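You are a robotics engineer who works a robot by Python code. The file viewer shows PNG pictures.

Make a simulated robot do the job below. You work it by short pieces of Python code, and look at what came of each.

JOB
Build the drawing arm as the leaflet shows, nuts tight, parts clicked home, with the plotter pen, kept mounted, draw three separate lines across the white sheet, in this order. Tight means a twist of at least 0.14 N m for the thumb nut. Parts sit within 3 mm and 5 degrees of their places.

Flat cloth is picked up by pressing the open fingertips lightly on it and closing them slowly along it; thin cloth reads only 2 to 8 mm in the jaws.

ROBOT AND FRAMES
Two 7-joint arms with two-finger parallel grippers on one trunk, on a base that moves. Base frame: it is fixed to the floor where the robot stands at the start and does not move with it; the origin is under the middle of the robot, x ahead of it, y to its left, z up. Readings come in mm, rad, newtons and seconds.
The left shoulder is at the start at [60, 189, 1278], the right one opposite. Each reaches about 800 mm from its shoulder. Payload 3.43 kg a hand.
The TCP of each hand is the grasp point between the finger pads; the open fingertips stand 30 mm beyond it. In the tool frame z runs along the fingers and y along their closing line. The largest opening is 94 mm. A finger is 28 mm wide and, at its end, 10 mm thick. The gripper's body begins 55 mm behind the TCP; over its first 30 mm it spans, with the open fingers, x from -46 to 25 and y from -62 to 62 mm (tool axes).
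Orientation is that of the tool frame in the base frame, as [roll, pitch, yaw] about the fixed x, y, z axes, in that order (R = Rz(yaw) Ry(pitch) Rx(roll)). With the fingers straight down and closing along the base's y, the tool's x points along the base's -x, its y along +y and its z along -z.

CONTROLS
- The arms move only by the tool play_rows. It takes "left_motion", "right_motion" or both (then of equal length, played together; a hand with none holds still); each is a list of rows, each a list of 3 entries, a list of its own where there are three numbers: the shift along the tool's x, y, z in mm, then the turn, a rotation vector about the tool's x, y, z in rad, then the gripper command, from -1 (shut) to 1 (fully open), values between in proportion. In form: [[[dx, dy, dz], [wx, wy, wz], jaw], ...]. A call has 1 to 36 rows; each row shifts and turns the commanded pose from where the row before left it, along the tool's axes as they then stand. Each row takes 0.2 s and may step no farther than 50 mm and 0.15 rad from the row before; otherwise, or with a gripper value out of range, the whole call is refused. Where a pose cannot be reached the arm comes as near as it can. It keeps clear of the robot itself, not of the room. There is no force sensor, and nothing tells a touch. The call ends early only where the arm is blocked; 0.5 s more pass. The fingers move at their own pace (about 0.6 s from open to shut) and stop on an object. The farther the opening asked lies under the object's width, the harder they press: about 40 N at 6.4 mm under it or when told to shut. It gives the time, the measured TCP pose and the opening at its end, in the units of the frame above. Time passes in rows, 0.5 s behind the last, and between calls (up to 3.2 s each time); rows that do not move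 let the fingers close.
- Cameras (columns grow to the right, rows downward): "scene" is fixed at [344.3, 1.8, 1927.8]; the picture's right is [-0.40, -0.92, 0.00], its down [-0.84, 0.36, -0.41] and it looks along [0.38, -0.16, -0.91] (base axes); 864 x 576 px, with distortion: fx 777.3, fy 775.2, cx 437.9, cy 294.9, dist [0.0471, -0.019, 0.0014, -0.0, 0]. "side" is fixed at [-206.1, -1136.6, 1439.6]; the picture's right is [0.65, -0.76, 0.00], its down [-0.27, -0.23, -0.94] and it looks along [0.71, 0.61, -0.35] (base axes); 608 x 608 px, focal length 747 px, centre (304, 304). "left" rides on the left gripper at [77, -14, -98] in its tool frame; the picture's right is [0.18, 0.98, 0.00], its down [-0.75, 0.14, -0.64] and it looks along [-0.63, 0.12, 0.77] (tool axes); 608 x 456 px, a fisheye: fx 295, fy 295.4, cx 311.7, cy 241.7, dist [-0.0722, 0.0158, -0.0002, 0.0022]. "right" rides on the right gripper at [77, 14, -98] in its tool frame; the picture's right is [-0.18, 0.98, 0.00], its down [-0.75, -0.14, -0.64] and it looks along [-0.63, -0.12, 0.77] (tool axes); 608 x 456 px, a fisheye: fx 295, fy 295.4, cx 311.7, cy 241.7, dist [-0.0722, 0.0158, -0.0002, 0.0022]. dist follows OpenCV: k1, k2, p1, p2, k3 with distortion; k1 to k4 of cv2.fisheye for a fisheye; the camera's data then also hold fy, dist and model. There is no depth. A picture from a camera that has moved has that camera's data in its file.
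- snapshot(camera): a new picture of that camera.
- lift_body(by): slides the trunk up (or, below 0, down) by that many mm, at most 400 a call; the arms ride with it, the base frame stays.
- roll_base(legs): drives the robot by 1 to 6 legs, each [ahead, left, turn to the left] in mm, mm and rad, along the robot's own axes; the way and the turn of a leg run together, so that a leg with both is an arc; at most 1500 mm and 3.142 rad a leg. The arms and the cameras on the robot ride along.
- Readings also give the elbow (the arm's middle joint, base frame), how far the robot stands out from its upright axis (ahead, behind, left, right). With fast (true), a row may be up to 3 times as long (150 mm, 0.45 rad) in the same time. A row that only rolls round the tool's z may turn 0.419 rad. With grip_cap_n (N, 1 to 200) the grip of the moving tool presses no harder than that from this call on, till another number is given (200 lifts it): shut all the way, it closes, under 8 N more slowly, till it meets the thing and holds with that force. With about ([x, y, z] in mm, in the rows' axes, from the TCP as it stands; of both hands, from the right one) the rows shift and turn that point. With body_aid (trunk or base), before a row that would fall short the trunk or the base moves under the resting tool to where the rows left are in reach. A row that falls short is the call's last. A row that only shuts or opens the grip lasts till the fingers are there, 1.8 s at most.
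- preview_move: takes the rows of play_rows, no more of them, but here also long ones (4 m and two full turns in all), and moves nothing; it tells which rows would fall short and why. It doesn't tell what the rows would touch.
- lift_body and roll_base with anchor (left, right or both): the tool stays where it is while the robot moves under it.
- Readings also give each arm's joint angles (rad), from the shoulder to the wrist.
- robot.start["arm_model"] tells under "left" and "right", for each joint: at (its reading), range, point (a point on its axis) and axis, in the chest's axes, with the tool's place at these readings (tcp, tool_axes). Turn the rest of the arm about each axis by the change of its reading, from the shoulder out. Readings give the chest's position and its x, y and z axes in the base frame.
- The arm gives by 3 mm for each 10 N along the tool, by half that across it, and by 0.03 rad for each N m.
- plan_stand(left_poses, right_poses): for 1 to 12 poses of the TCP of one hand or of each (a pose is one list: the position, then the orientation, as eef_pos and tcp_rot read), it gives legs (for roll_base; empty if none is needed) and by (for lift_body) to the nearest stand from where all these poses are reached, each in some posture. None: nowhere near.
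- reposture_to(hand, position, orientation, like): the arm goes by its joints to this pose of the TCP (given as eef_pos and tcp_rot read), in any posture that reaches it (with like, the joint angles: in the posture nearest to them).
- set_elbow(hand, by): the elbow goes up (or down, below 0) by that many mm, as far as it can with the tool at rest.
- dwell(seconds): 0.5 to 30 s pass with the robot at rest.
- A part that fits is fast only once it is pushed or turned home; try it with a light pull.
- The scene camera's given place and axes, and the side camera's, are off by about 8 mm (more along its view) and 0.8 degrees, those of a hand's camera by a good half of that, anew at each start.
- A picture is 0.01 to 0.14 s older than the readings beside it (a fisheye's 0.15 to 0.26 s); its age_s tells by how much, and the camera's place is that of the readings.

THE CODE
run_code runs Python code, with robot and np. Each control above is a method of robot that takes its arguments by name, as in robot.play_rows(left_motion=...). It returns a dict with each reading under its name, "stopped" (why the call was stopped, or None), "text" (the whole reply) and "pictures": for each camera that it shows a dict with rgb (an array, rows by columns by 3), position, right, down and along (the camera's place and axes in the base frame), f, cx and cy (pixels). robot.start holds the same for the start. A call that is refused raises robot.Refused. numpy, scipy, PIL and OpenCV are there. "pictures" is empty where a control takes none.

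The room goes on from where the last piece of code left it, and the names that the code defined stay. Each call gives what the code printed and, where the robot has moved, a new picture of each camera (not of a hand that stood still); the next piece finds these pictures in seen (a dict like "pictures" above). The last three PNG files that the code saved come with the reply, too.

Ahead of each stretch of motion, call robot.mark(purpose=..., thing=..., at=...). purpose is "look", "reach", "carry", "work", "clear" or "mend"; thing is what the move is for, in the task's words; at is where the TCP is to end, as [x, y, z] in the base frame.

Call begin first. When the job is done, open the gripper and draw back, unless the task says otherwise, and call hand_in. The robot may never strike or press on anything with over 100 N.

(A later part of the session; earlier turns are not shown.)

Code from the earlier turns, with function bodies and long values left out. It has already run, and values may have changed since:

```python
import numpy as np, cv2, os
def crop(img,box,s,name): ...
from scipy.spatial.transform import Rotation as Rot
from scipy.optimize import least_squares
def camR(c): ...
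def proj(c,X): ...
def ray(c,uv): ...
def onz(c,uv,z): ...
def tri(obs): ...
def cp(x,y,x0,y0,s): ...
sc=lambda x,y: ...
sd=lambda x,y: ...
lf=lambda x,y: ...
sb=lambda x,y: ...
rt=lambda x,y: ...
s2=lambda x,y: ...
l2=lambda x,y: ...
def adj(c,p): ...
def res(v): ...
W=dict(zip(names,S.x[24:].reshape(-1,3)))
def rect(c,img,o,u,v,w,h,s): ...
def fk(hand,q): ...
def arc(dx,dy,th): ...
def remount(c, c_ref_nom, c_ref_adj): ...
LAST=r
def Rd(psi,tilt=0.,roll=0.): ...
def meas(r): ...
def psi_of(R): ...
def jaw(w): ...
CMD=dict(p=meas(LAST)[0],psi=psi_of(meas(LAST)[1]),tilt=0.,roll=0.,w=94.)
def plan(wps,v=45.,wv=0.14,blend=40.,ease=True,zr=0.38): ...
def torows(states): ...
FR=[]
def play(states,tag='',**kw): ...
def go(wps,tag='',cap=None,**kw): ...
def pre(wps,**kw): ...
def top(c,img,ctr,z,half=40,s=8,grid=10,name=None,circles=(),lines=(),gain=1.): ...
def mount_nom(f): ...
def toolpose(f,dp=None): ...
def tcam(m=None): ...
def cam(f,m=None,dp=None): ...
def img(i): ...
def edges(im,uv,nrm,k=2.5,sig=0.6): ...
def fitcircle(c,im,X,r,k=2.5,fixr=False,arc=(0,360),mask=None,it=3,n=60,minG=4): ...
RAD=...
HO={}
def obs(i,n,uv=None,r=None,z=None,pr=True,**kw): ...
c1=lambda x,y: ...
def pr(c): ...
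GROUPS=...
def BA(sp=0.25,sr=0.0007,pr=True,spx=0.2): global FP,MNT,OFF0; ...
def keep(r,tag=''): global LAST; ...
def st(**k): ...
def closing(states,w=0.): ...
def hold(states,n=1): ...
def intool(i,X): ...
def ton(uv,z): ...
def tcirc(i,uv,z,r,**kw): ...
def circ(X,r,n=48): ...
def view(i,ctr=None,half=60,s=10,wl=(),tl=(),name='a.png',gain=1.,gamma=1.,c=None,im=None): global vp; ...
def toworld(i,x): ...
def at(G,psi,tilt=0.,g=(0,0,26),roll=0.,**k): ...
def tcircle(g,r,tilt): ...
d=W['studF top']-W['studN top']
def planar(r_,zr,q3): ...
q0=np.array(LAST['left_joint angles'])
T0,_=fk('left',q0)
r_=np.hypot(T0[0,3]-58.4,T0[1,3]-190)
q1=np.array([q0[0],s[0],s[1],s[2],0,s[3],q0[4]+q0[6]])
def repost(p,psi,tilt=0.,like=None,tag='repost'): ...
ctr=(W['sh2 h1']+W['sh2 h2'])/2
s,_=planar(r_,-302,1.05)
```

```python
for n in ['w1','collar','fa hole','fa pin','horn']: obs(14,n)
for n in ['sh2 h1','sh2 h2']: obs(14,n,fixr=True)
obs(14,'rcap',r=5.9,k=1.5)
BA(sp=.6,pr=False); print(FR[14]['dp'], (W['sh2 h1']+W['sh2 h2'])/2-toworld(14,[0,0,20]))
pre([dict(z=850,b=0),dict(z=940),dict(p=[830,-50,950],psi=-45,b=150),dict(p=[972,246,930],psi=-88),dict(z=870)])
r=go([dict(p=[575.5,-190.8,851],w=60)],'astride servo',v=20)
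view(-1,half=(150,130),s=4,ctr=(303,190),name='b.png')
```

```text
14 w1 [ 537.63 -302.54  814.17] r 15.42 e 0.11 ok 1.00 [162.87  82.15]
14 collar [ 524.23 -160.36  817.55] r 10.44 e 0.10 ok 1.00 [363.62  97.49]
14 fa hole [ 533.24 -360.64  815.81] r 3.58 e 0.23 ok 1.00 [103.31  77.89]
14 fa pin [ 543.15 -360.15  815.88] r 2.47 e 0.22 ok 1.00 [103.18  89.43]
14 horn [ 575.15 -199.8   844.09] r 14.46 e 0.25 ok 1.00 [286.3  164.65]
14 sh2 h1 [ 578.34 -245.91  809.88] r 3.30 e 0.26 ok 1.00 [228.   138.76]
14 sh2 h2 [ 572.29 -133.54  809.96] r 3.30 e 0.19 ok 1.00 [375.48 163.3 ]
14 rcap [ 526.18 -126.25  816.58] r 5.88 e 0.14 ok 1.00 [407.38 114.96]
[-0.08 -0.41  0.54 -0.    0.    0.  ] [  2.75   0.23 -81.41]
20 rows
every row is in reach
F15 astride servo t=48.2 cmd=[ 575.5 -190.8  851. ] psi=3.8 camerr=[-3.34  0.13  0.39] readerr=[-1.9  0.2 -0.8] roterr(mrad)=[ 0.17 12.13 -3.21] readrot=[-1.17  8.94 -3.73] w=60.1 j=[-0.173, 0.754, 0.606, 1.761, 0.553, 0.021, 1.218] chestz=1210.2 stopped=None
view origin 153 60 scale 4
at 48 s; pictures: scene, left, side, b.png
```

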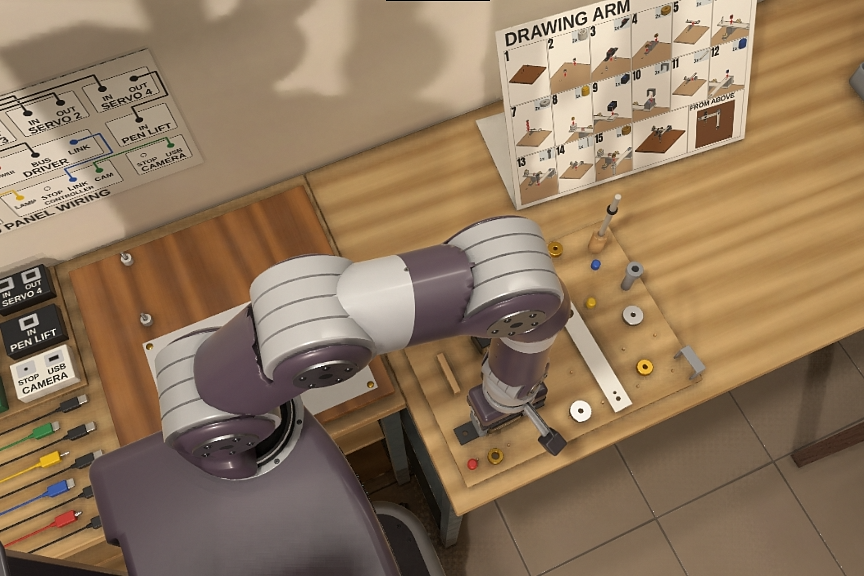

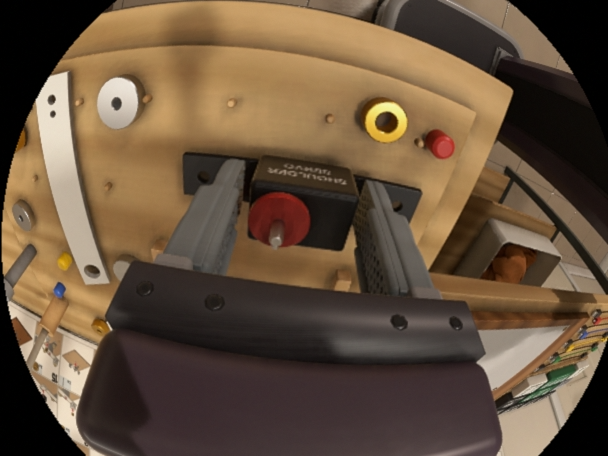

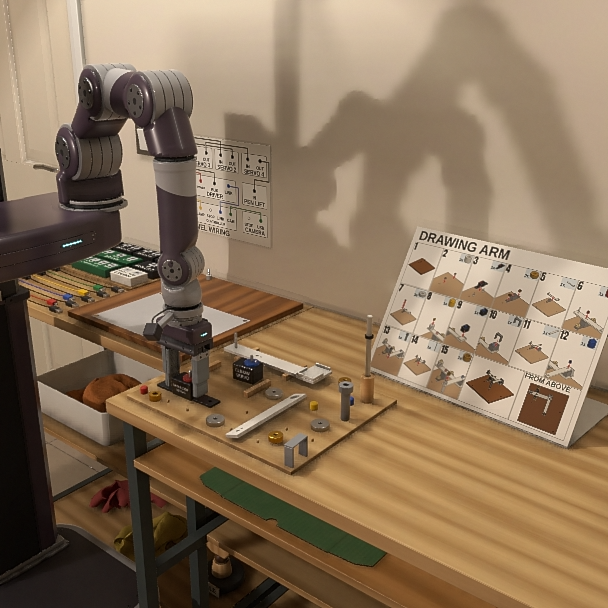

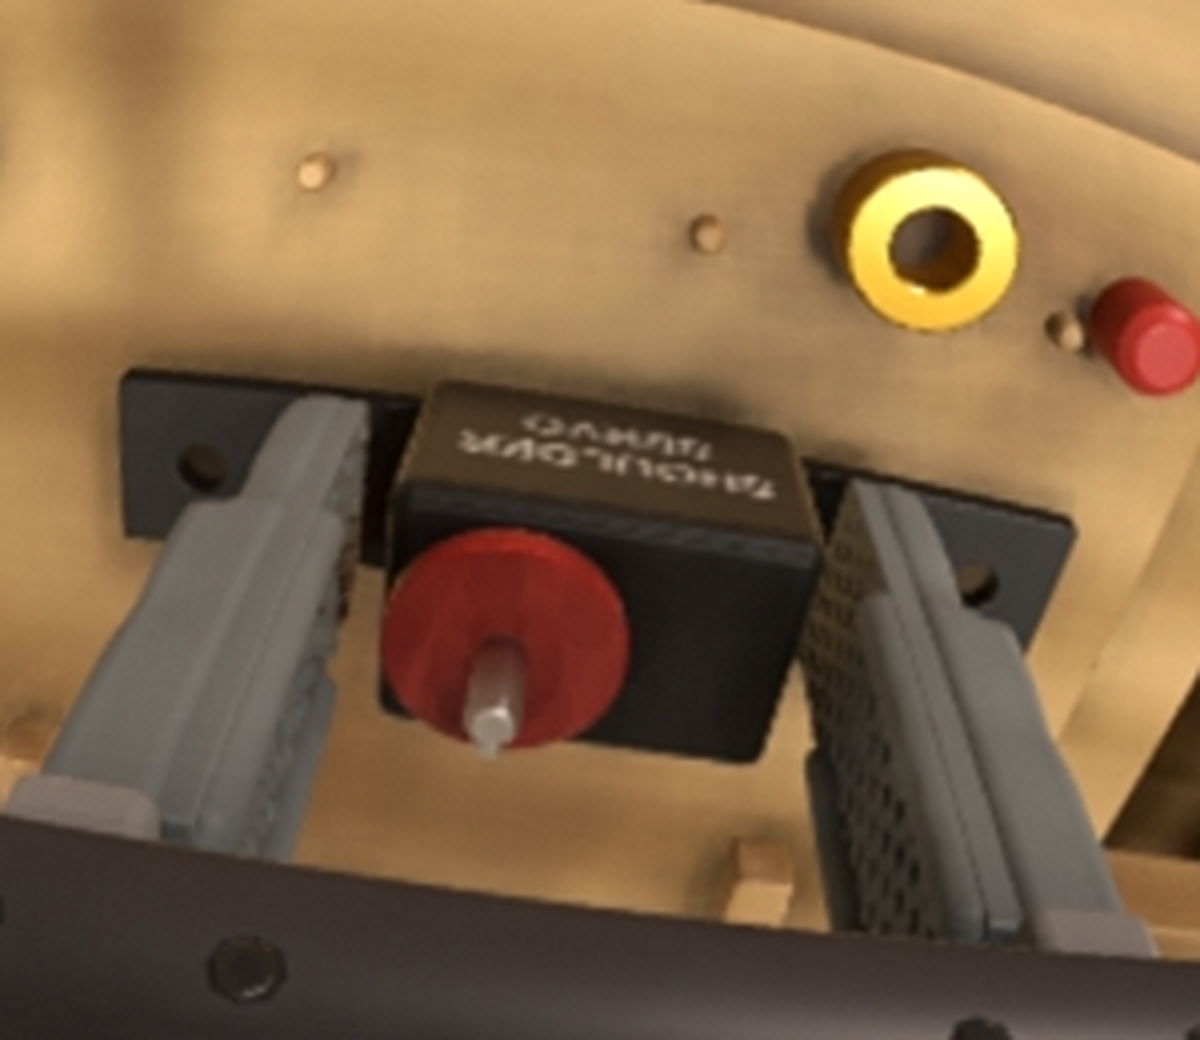

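```python
def rebase(idx):
    dp=[];dr=[]
    for i in idx:
        f=FR[i]; q,Q=toolpose(f); dp+=[q-f['cmd']['p']]*2+[f['p']-f['cmd']['p']]
        dr+=[Rot.from_matrix(X@f['cmd']['R'].T).as_rotvec() for X in (Q,f['R'])]
    dp=np.mean(dp,0); dr=np.mean(dr,0); print('rebase',dp,dr*1000)
    CMD['p']=CMD['p']+dp; CMD['R']=Rot.from_rotvec(dr).as_matrix()@CMD['R']
for n in ['w1','collar','fa hole','fa pin','horn']: obs(15,n)
obs(15,'rcap',r=5.9,k=1.5)
BA(sp=.6,pr=False)
rebase([14,15])
s=plan([dict(p=[575.1,-190.6,851],w=56)],v=10)
r=play(closing(hold(s)),'grip servo',grip_cap_n=30)
view(-1,half=(150,110),s=5,ctr=(303,200),name='b.png',gamma=.7)
```

```text
15 w1 [ 537.58 -304.59  814.51] r 15.56 e 0.12 ok 1.00 [116.06 103.12]
15 collar [ 524.1  -160.25  817.87] r 10.56 e 0.11 ok 1.00 [386.2 121.9]
15 fa hole [ 533.02 -363.44  816.16] r 3.74 e 0.34 ok 1.00 [51.04 99.3 ]
15 fa pin [ 543.05 -362.81  816.22] r 2.58 e 0.25 ok 1.00 [ 52.34 113.67]
15 horn [ 575.65 -200.32  844.37] r 15.02 e 0.44 ok 1.00 [277.97 221.03]
15 rcap [ 526.28 -125.48  816.86] r 6.19 e 0.17 ok 1.00 [442.31 146.5 ]
rebase [-2.42  0.23 -0.44] [-0.63 11.51 -3.12]
F16 grip servo t=49.9 cmd=[ 575.1 -190.6  851. ] psi=3.8 camerr=[-0.51 -0.42 -0.04] readerr=[ 0.4 -0.9  0.6] roterr(mrad)=[-0.34  3.03 -4.53] readrot=[ 0.53  1.04 -3.73] w=49.0 j=[-0.171, 0.792, 0.536, 1.81, 0.545, 0.003, 1.225] chestz=1210.1 stopped=None
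view origin 153 90 scale 5
at 50 s; pictures: scene, left, side, b.png
```

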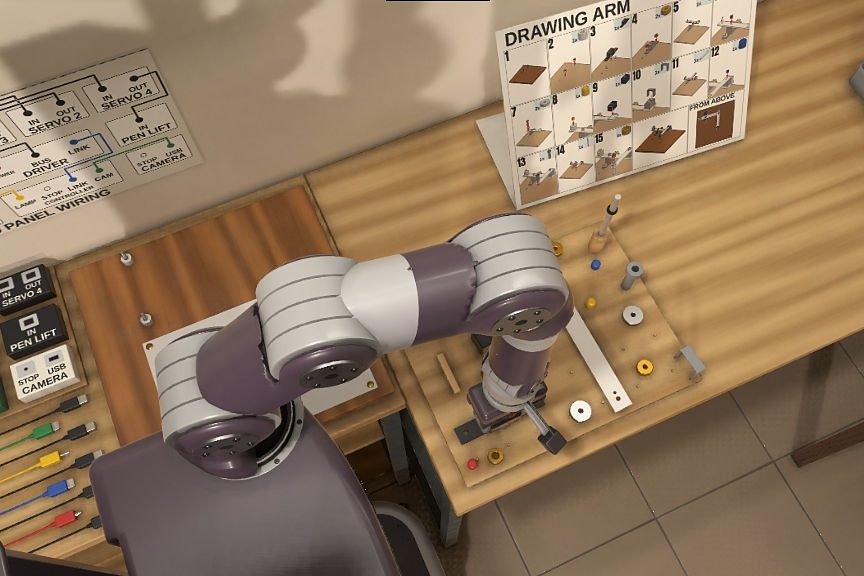

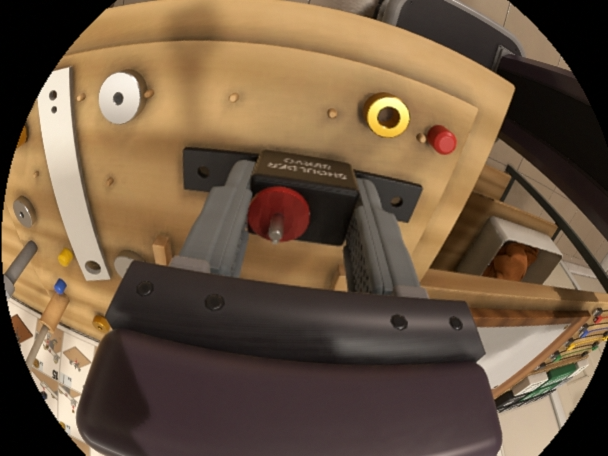

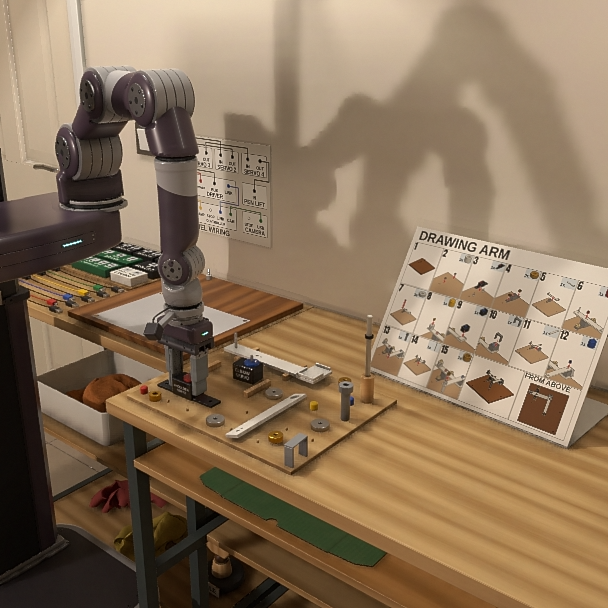

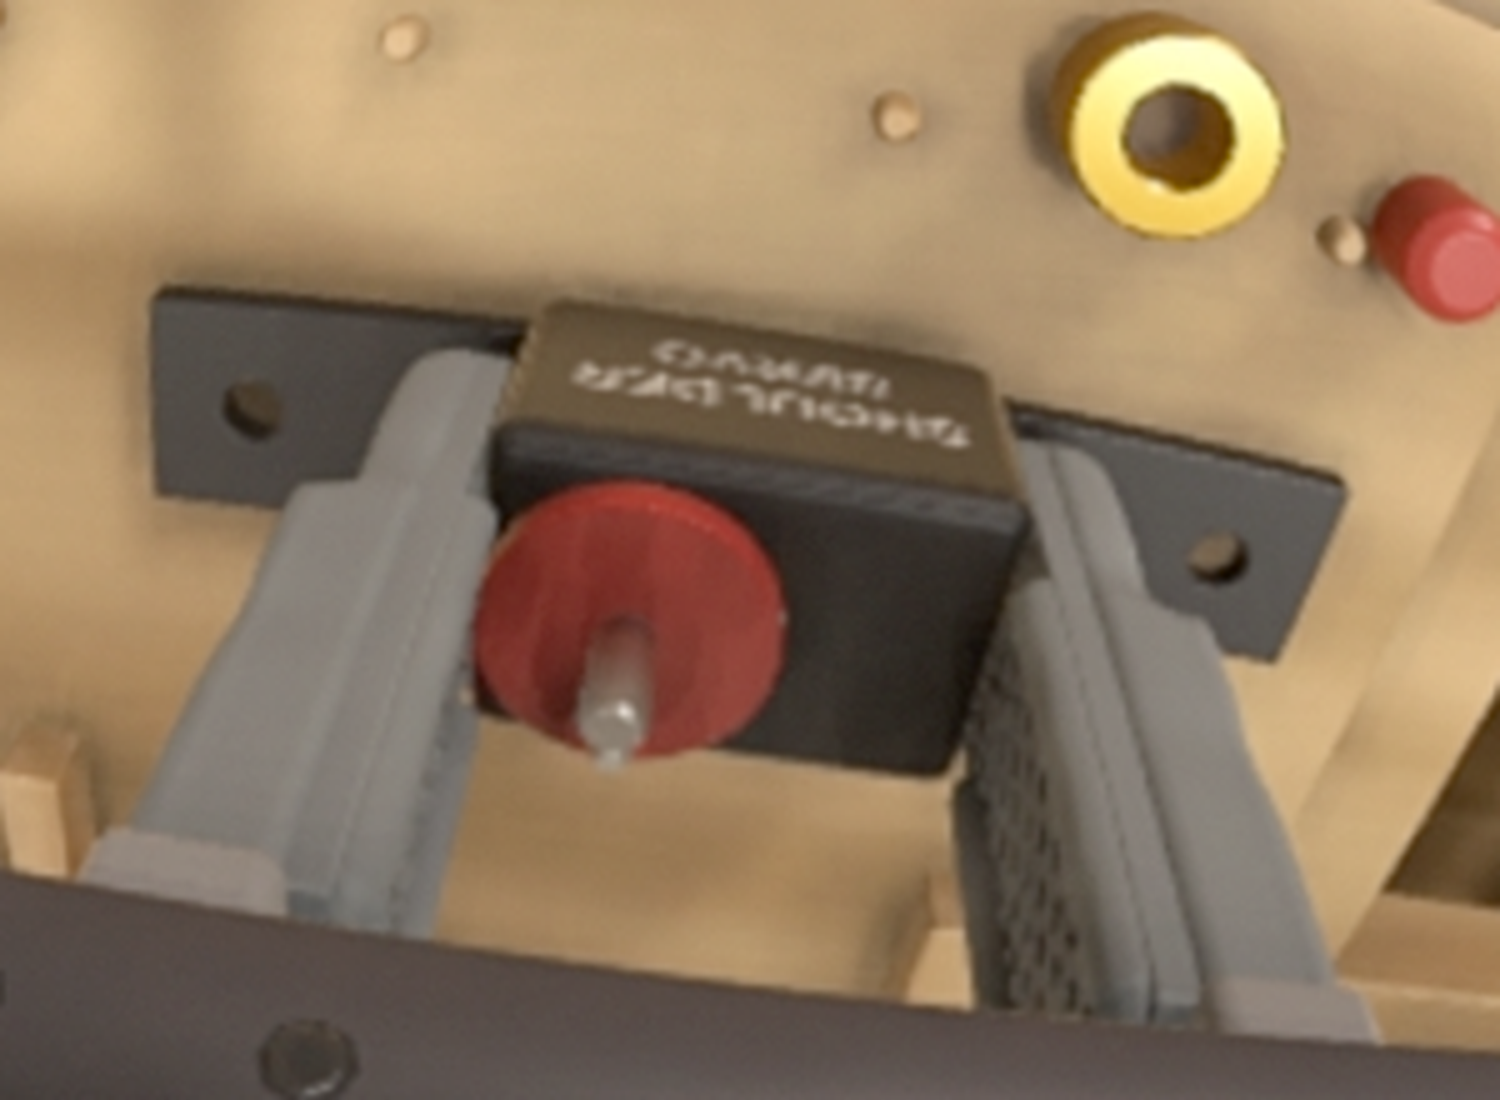

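```python
for n in ['w1','collar','fa hole','fa pin']: obs(16,n)
BA(sp=.6,pr=False)
zf=intool(16,W['sh2 h1'])[2]; print(zf,intool(16,W['sh2 h2']))
h1=tcirc(16,vp(255,408),zf,3.3,k=1.5,minG=1.5); h2=tcirc(16,vp(1219,556),zf,3.3,k=1.5,minG=1.5); print(h1,h2,np.linalg.norm(h1[0]-h2[0]))
robot.mark(purpose='carry',thing='shoulder servo',at=[972.7,246.6,870])
wps=[dict(z=935),dict(p=[880,-130,945],psi=-35,b=250),dict(p=[972.7,246.6,928],psi=-87.8)]
pre(wps)
r=go(wps,'over studs')
view(-1,half=(150,110),s=5,ctr=(303,190),name='b.png',gamma=.7)
```

```text
16 w1 [ 536.98 -303.07  814.64] r 15.31 e 0.11 ok 1.00 [117.79  98.13]
16 collar [ 523.88 -160.77  818.  ] r 10.38 e 0.11 ok 1.00 [388.33 116.93]
16 fa hole [ 532.41 -360.91  816.21] r 3.63 e 0.34 ok 1.00 [52.54 94.82]
16 fa pin [ 542.33 -360.39  816.27] r 2.58 e 0.29 ok 1.00 [ 53.73 109.24]
41.27092236456087 [-0.36 56.81 41.06]
(array([ -0.92, -56.3 ,  41.27]), np.float64(3.7591602753366606), np.float64(0.18880559391789503), np.float64(1.0)) (array([-1.46, 56.57, 41.27]), np.float64(3.650098659284757), np.float64(0.14700339082122255), np.float64(1.0)) 112.87100562250178
18 rows
every row is in reach
F17 over studs t=54.8 cmd=[972.7 246.6 928. ] psi=-87.8 camerr=[-1.32 -0.45  0.07] readerr=[-0.1  0.3 -0.1] roterr(mrad)=[-3.21  4.3  -1.74] readrot=[-0.18  4.59  2.81] w=49.0 j=[1.883, 0.935, -0.094, 2.028, 0.005, 0.276, -1.883] chestz=1209.5 stopped=None
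view origin 153 80 scale 5
at 55 s; pictures: scene, left, side, b.png
```

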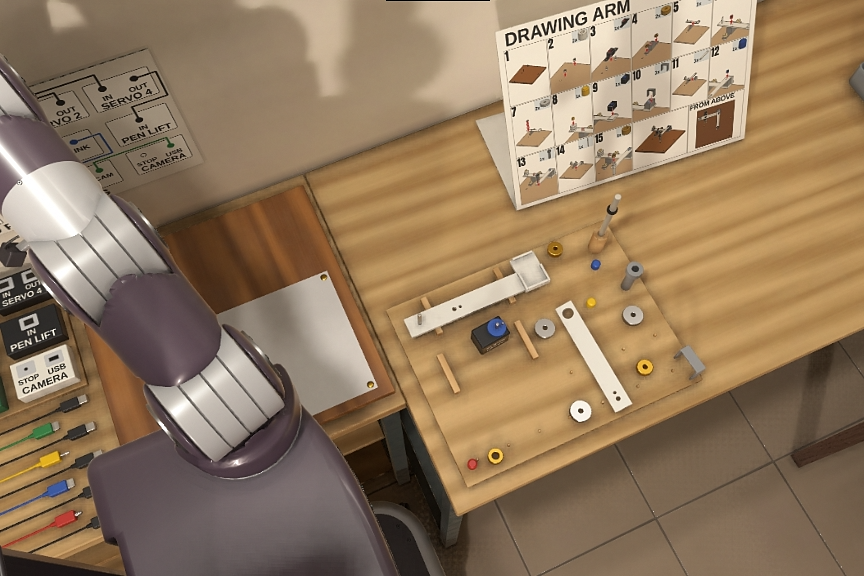

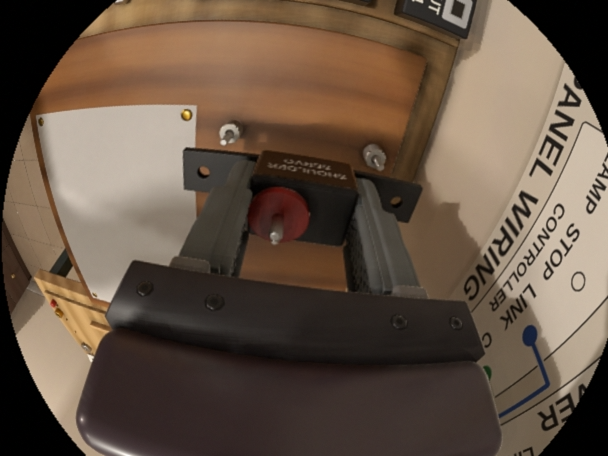

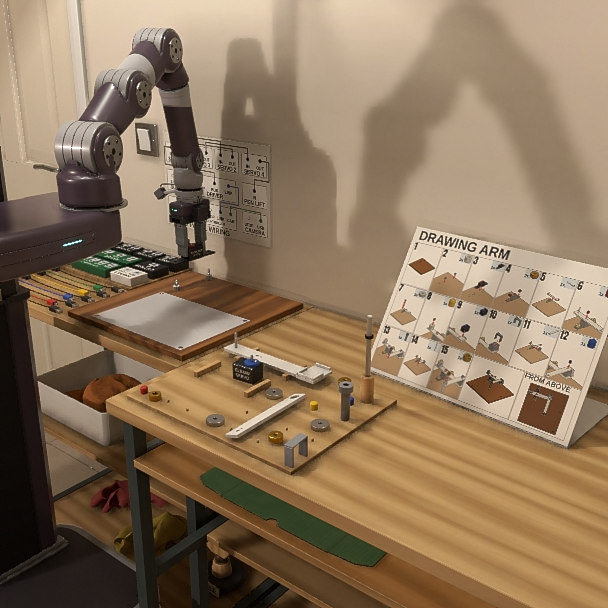

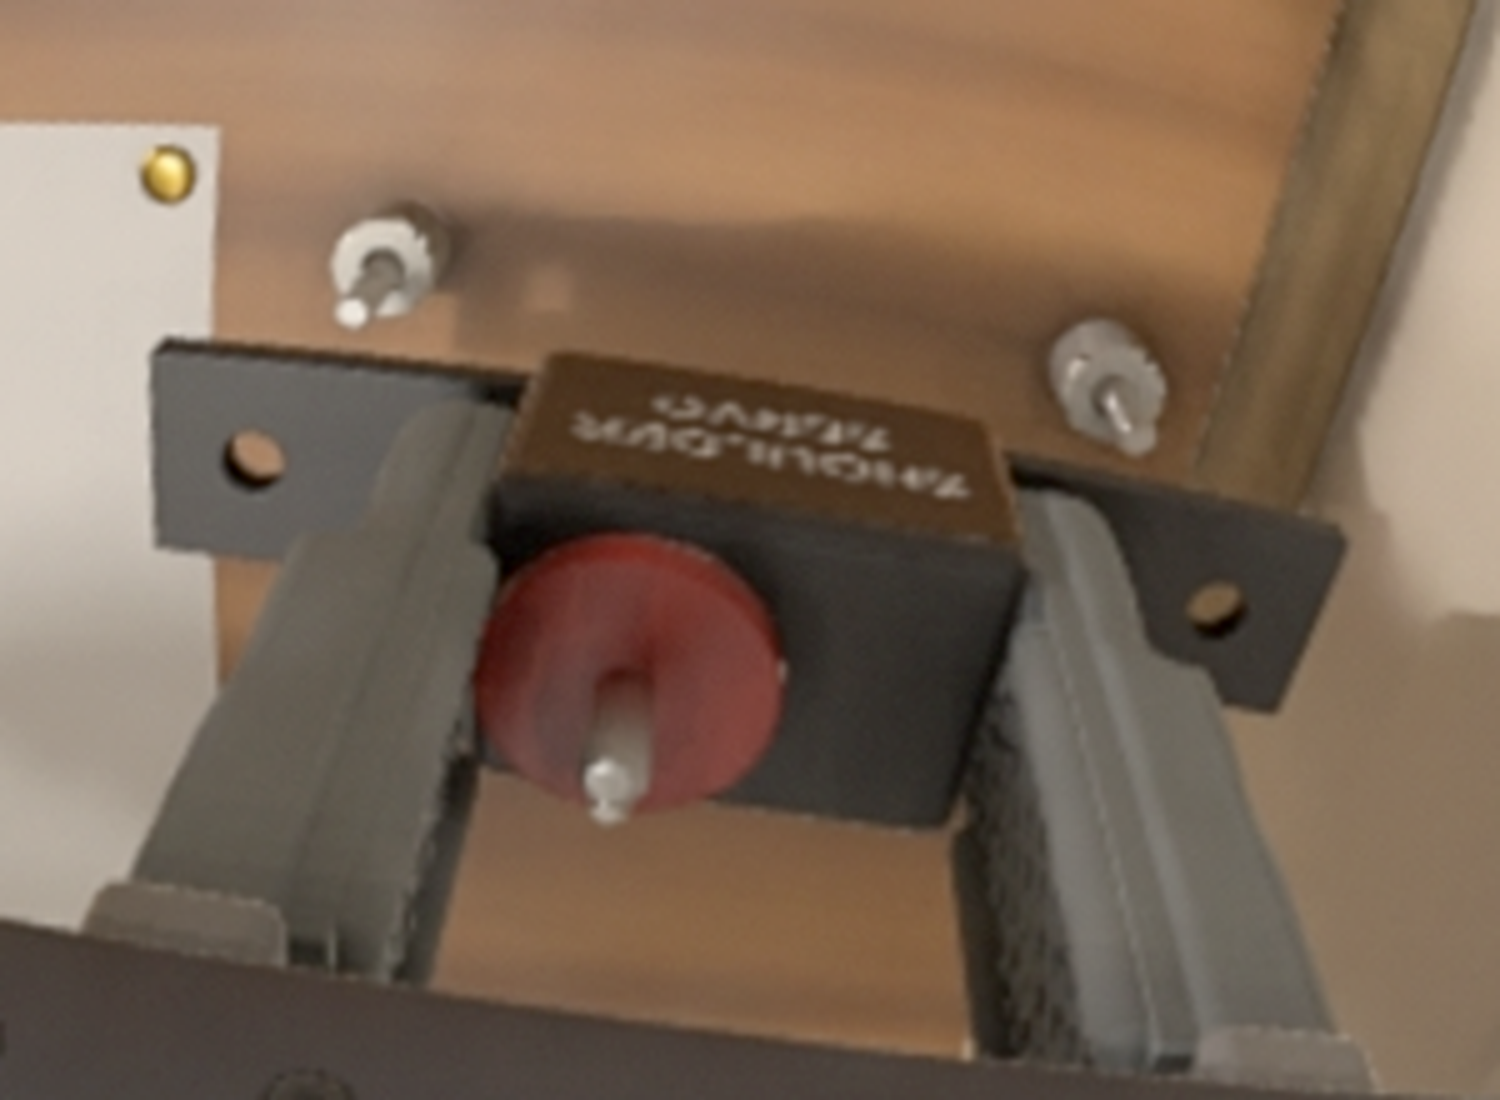

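```python
obs(17,'studN top',vp(352,312),k=1.2,fixr=True); obs(17,'studF top',vp(1137,437),k=1.2,fixr=True); obs(17,'pin3',r=5.3,fixr=True); HO[17,'sheetFL']=np.array(vp(221,127))
BA(sp=.6,pr=False); print(FR[17]['dp'][:3],W['studN top'],W['studF top'],np.linalg.norm(W['studN top']-W['studF top']))
for rr in (3.3,3.6):
    h1=tcirc(17,vp(255,458),41,rr,k=1.5,arc=(-60,130),fixr=True); h2=tcirc(17,vp(1217,610),41,rr,k=1.5,arc=(-130,60),fixr=True); print(h1,h2,np.linalg.norm(h1[0]-h2[0]))
h1=tcirc(17,vp(255,458),41,3.5,k=1.2,minG=1.5); h2=tcirc(17,vp(1217,610),41,3.5,k=1.2,minG=1.5); print(h1,h2)
cs=[ton(vp(*q),41) for q in [(151,354),(157,547),(1347,541),(1278,712)]]; print(np.array(cs),np.mean(cs,0))
print(intool(17,W['studN top']),intool(17,W['studF top']))
view(17,half=(130,60),s=6,ctr=(303,170),wl=[circ(W['studN top'],2),circ(W['studF top'],2)],tl=[circ(h1[0],h1[1]),circ(h2[0],h2[1])],gamma=.7)
```

```text
17 studN top [914.3  242.81 840.7 ] r 2.00 e 0.07 ok 1.00 [222.96 142.08]
17 studF top [1026.92  246.17  840.66] r 2.00 e 0.12 ok 0.98 [379.83 167.83]
17 pin3 [873.86 251.87 813.14] r 5.30 e 0.12 ok 1.00 [186.2  114.51]
[ 0.79  0.77 -0.17] [915.51 244.25 842.23] [1027.14  247.84  842.24] 111.68321134813036
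(array([ -0.78, -56.2 ,  41.  ]), 3.3, np.float64(0.11383668538046443), np.float64(1.0)) (array([-1.14, 56.02, 41.  ]), 3.3, np.float64(0.11732974309761511), np.float64(1.0)) 112.2207335652037
(array([ -1.14, -56.32,  41.  ]), 3.6, np.float64(0.1274829535222704), np.float64(1.0)) (array([-1.43, 56.23, 41.  ]), 3.6, np.float64(0.12588836728832645), np.float64(1.0)) 112.55621670497806
(array([ -1.14, -56.49,  41.  ]), np.float64(3.6980715928906345), np.float64(0.08126734114031323), np.float64(1.0)) (array([-1.57, 56.36, 41.  ]), np.float64(3.7253170725839637), np.float64(0.12565579985699618), np.float64(1.0))
[[ 11.43 -68.91  41.  ]
 [-13.84 -68.98  41.  ]
 [ 11.46  68.9   41.  ]
 [-13.86  69.5   41.  ]] [-1.2   0.13 41.  ]
[ -0.32 -56.34  85.93] [-0.85 55.34 85.43]
view origin 173 110 scale 6
at 55 s; pictures: a.png
```

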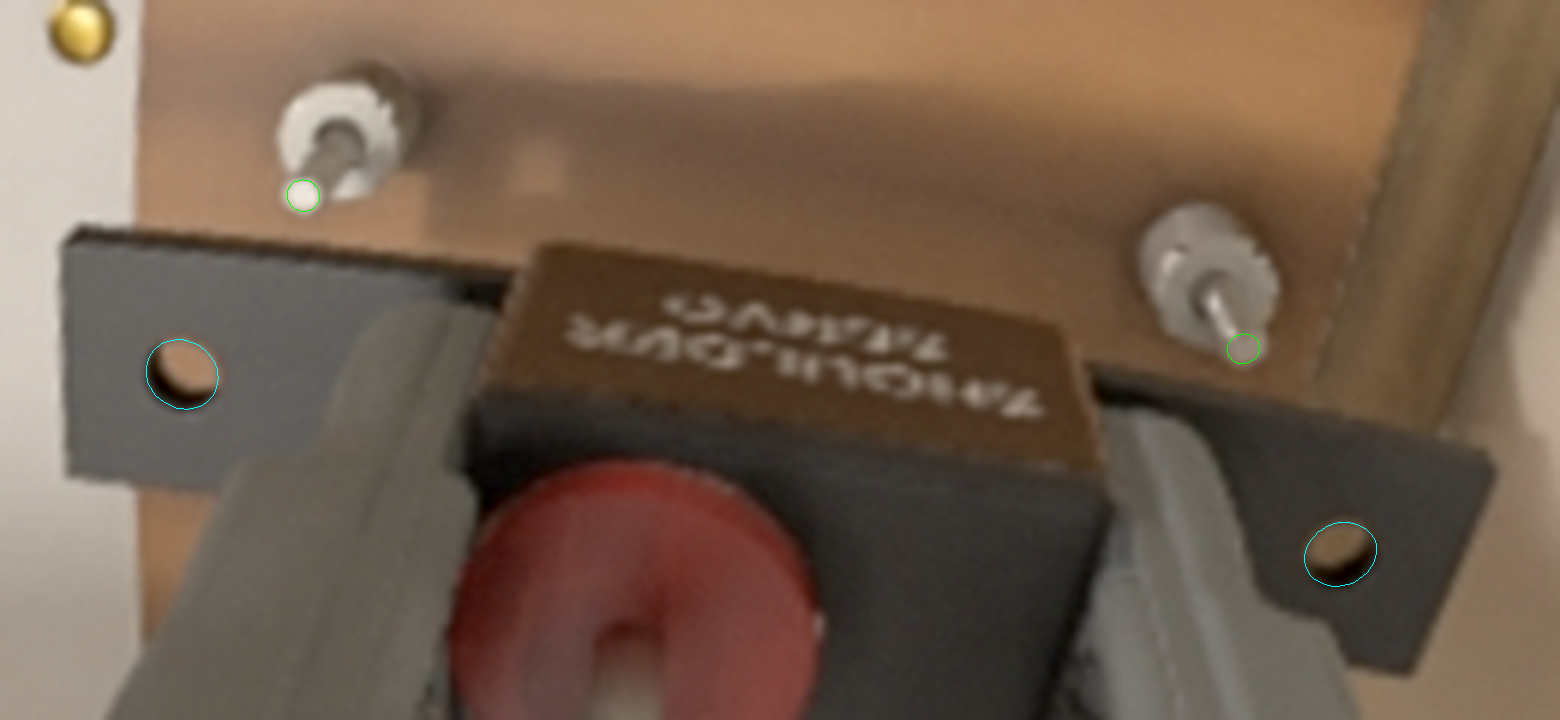

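```python
hc=np.array([-.9,0,43.7]); sc_=np.array([-.75,-.5,86.1])
d=toworld(17,sc_)-toworld(17,hc); print(d)
p=CMD['p']+[d[0],d[1],0]
r=go([dict(p=p+[0,0,d[2]+14]),dict(p=p+[0,0,d[2]-3])],'servo on tips',v=12,blend=3)
view(-1,half=(130,60),s=6,ctr=(303,185),gamma=.7)
```

```text
[ -0.69  -0.   -42.4 ]
F18 servo on tips t=56.3 cmd=[972.01 246.6  882.6 ] psi=-87.8 camerr=[-0.24  1.17 -0.1 ] readerr=[ 1.29  1.5  -0.7 ] roterr(mrad)=[ 1.91  3.01 -0.91] readrot=[-1.13  3.55 -2.2 ] w=49.0 j=[1.883, 1.051, -0.056, 1.953, -0.003, 0.195, -1.878] chestz=1209.4 stopped=None
view origin 173 125 scale 6
at 56 s; pictures: scene, left, side, a.png
```

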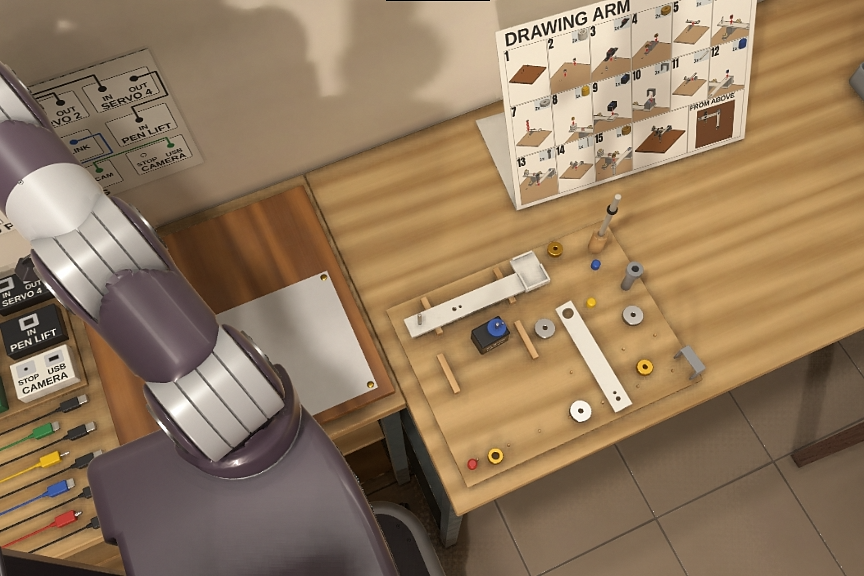

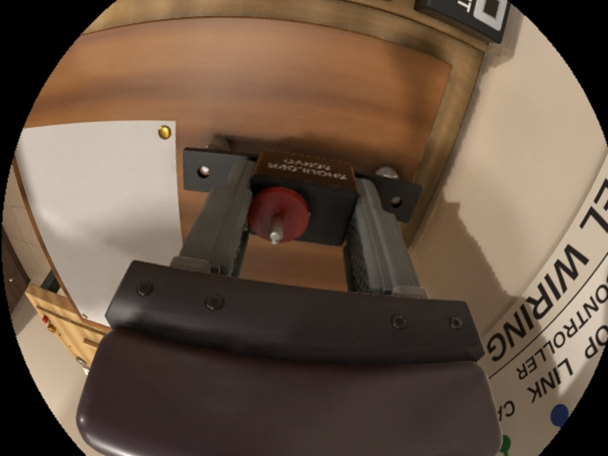

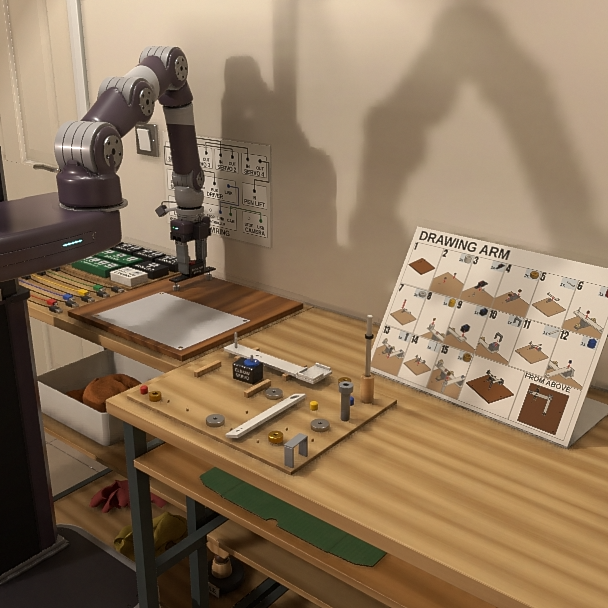

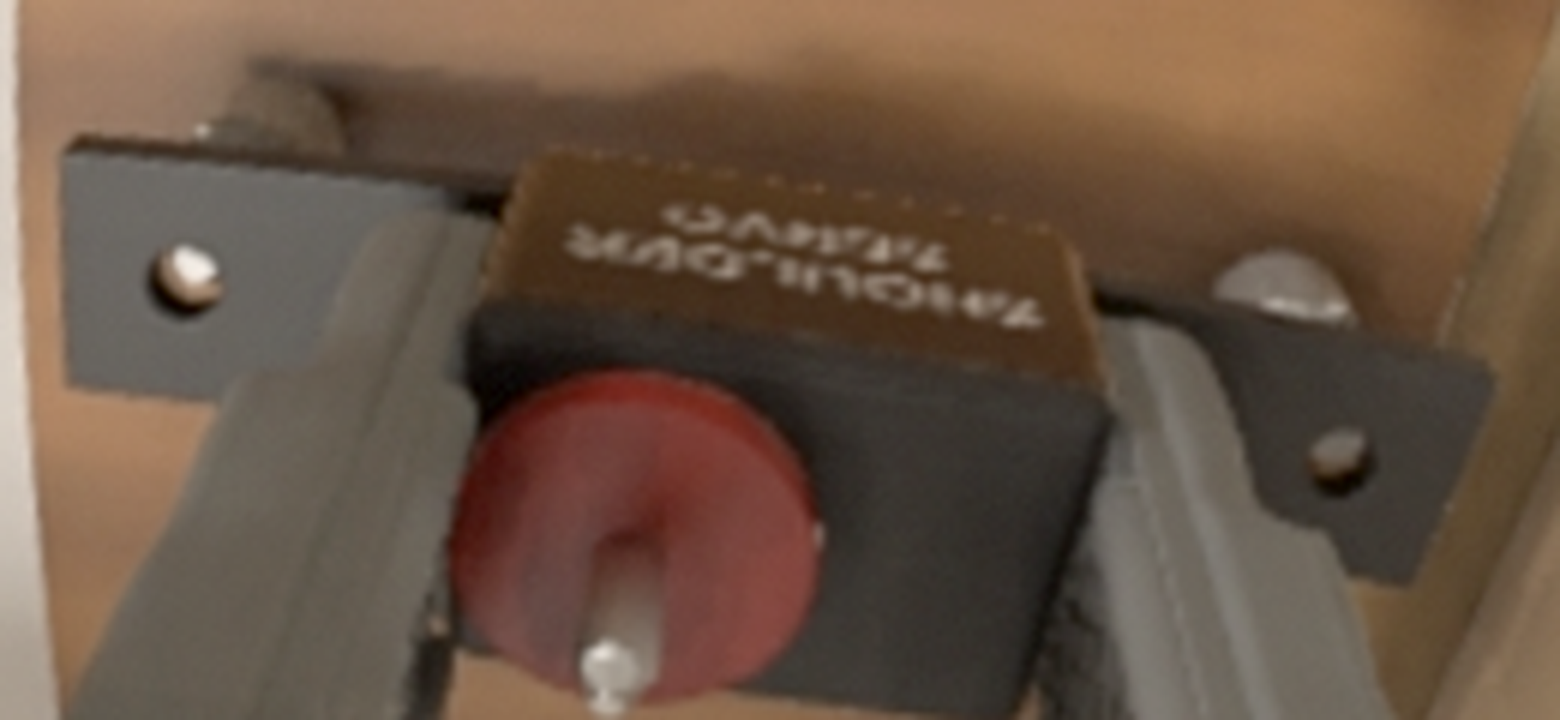

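```python
def onx(uv,x):
    d=ray(tcam(),uv); o=tcam()['position']; return o+d*(x-o[0])/d[0]
for q in [(640,668),(590,658),(560,672),(533,765),(495,772),(470,860),(440,960),(408,1058)]: print(q,onx(c1(*q),13.8))
for q in [(768,690),(830,700),(858,800),(865,820),(905,828),(925,920),(973,1130)]: print(q,onx(c1(*q),13.8))
s=plan([dict(z=868.3)],v=7)
r=play(closing(hold(s),60),'servo down')
view(-1,half=(130,70),s=6,ctr=(303,195),gamma=.7)
```

```text
(640, 668) [13.8  -8.23 30.33]
(590, 658) [ 13.8  -14.56  31.15]
(560, 672) [ 13.8  -17.72  26.09]
(533, 765) [ 13.8  -17.94   3.65]
(495, 772) [ 13.8  -21.59   1.28]
(470, 860) [ 13.8  -21.44 -14.43]
(440, 960) [ 13.8  -21.58 -28.71]
(408, 1058) [ 13.8  -22.01 -40.24]
(768, 690) [13.8   7.8  29.83]
(830, 700) [13.8  15.72 30.05]
(858, 800) [13.8  16.91  6.61]
(865, 820) [13.8  17.28  2.72]
(905, 828) [13.8  21.68  2.48]
(925, 920) [ 13.8   21.57 -13.49]
(973, 1130) [ 13.8   21.92 -40.3 ]
F19 servo down t=57.8 cmd=[972.01 246.6  868.3 ] psi=-87.8 camerr=[-0.29 -0.15 -1.05] readerr=[ 0.59 -0.7  -0.9 ] roterr(mrad)=[ 3.62  4.21 -0.08] readrot=[ 1.86  3.67 -1.19] w=60.0 j=[1.881, 1.086, -0.042, 1.93, -0.019, 0.169, -1.859] chestz=1209.4 stopped=None
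view origin 173 125 scale 6
at 58 s; pictures: scene, left, side, a.png
```

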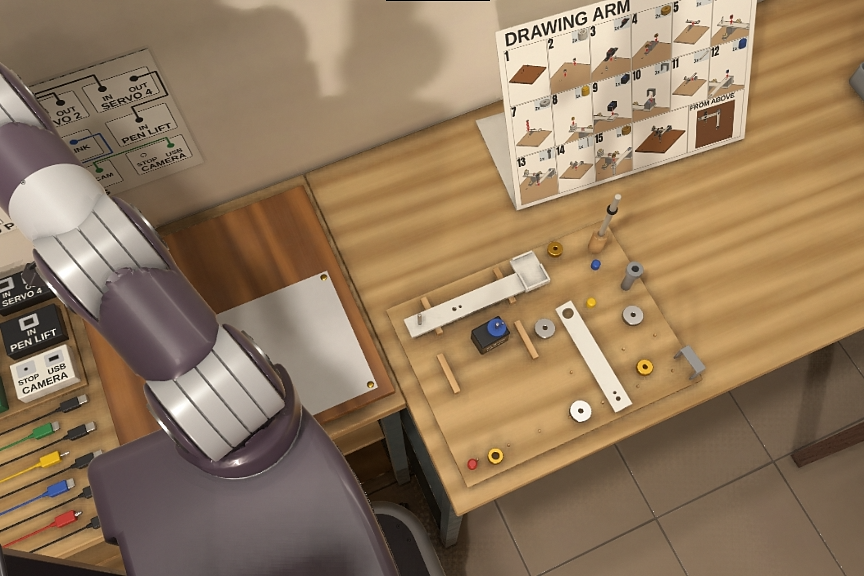

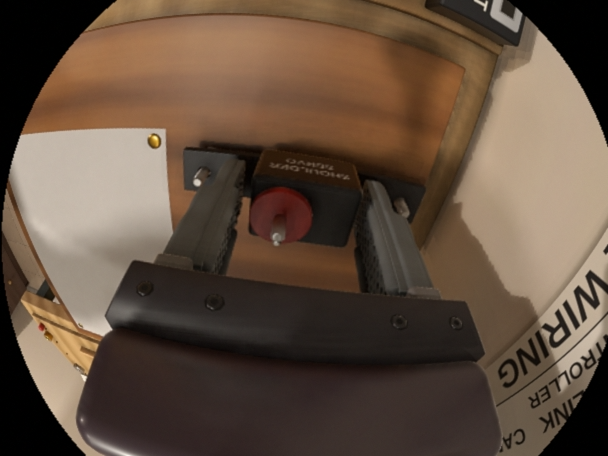

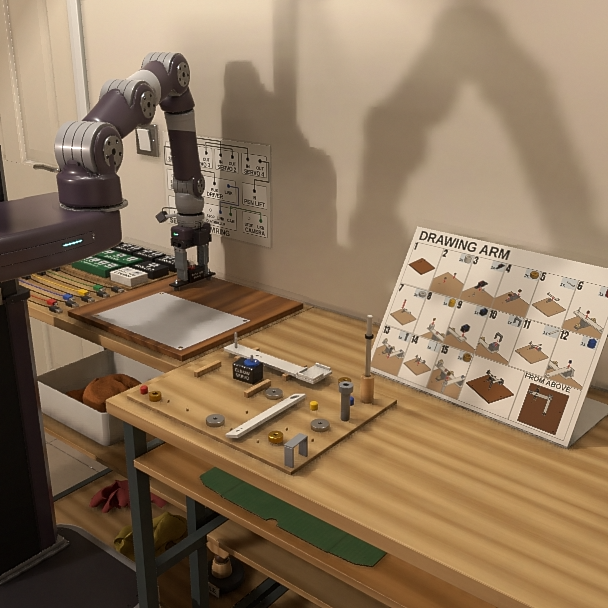

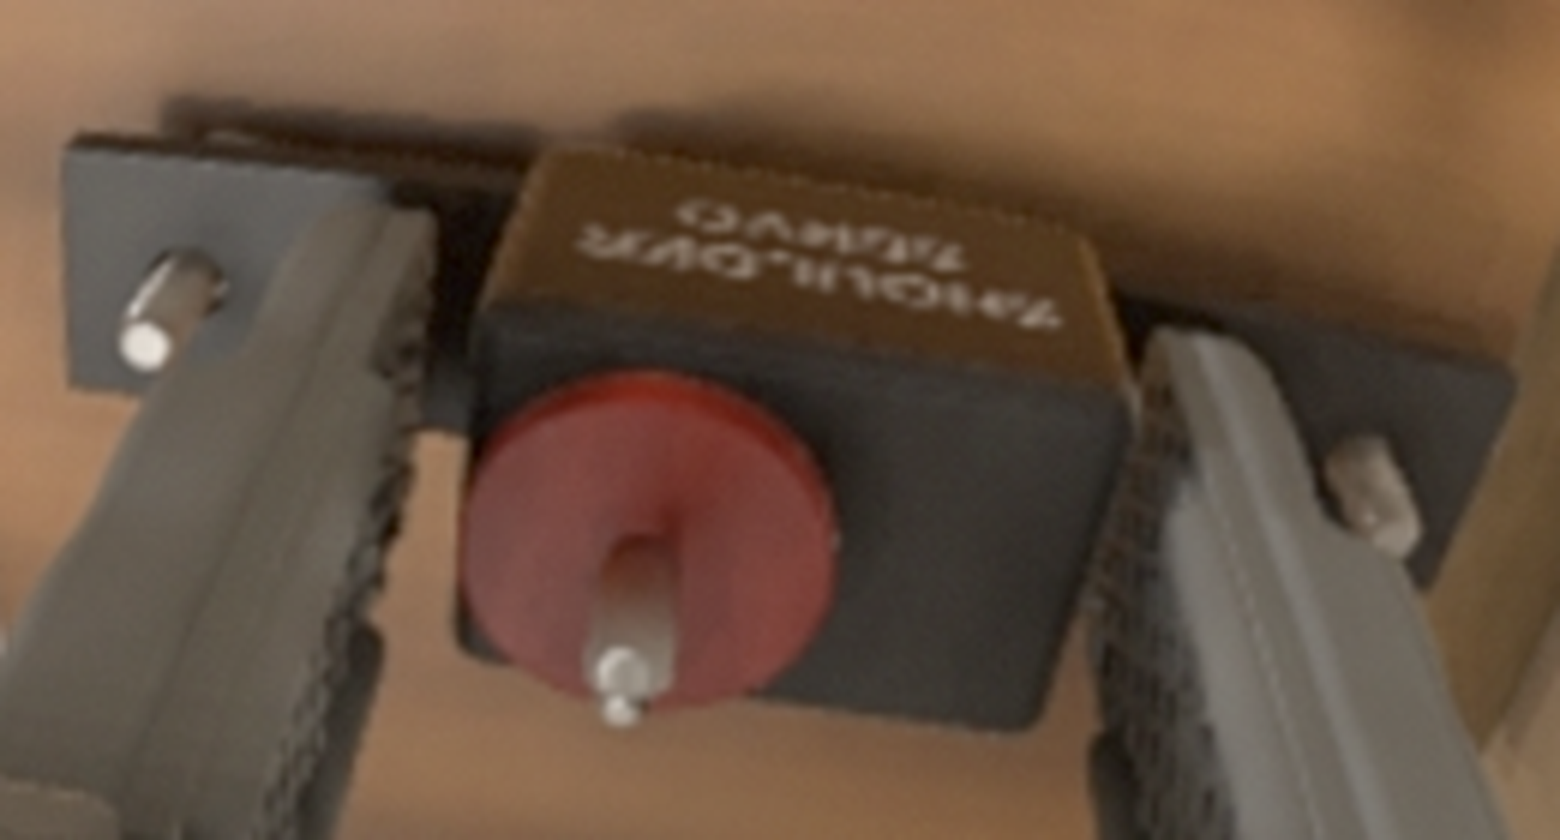

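```python
obs(19,'studN top',vp(145,346),k=1.2,fixr=True); obs(19,'pin3',r=5.3,fixr=True); obs(18,'pin3',r=5.3,fixr=True)
W['sshaft']=onz(cam(19),vp(622,670),877); RAD['sshaft']=2; obs(19,'sshaft',k=1.2)
W['spin']=onz(cam(19),vp(621,708),869); HO[19,'spin']=np.array(vp(621,708))
robot.mark(purpose='reach',thing='thumb nut',at=[560.6,-421,842])
wps=[dict(z=935,b=25),dict(p=[850,-130,945],w=45,b=250),dict(p=[560.6,-421,915],w=36,psi=-88,b=25),dict(z=866)]
pre(wps)
r=go(wps,'above nutA')
view(-1,half=(150,110),s=5,ctr=(303,190),name='b.png',gamma=.8)
```

```text
19 studN top [916.74 245.65 842.23] r 2.00 e 0.08 ok 1.00 [196.69 182.17]
19 pin3 [876.26 254.07 813.81] r 5.30 e 0.11 ok 1.00 [153.86 140.69]
18 pin3 [876.63 254.67 813.81] r 5.30 e 0.41 ok 0.98 [164.21 133.34]
19 sshaft [962.16 247.36 877.  ] r 1.93 e 0.22 ok 1.00 [276.48 237.05]
22 rows
every row is in reach
F20 above nutA t=63.5 cmd=[ 560.6 -421.   866. ] psi=-88.0 camerr=[-0.65 -0.11  1.31] readerr=[ 0.6 -1.4  1. ] roterr(mrad)=[ 0.34 -2.06  0.99] readrot=[-2.87 -3.7   1.3 ] w=36.1 j=[-0.141, 1.487, -0.182, 1.016, -0.003, 0.817, 0.145] chestz=1211.1 stopped=None
view origin 153 80 scale 5
at 63 s; pictures: scene, left, side, b.png
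```

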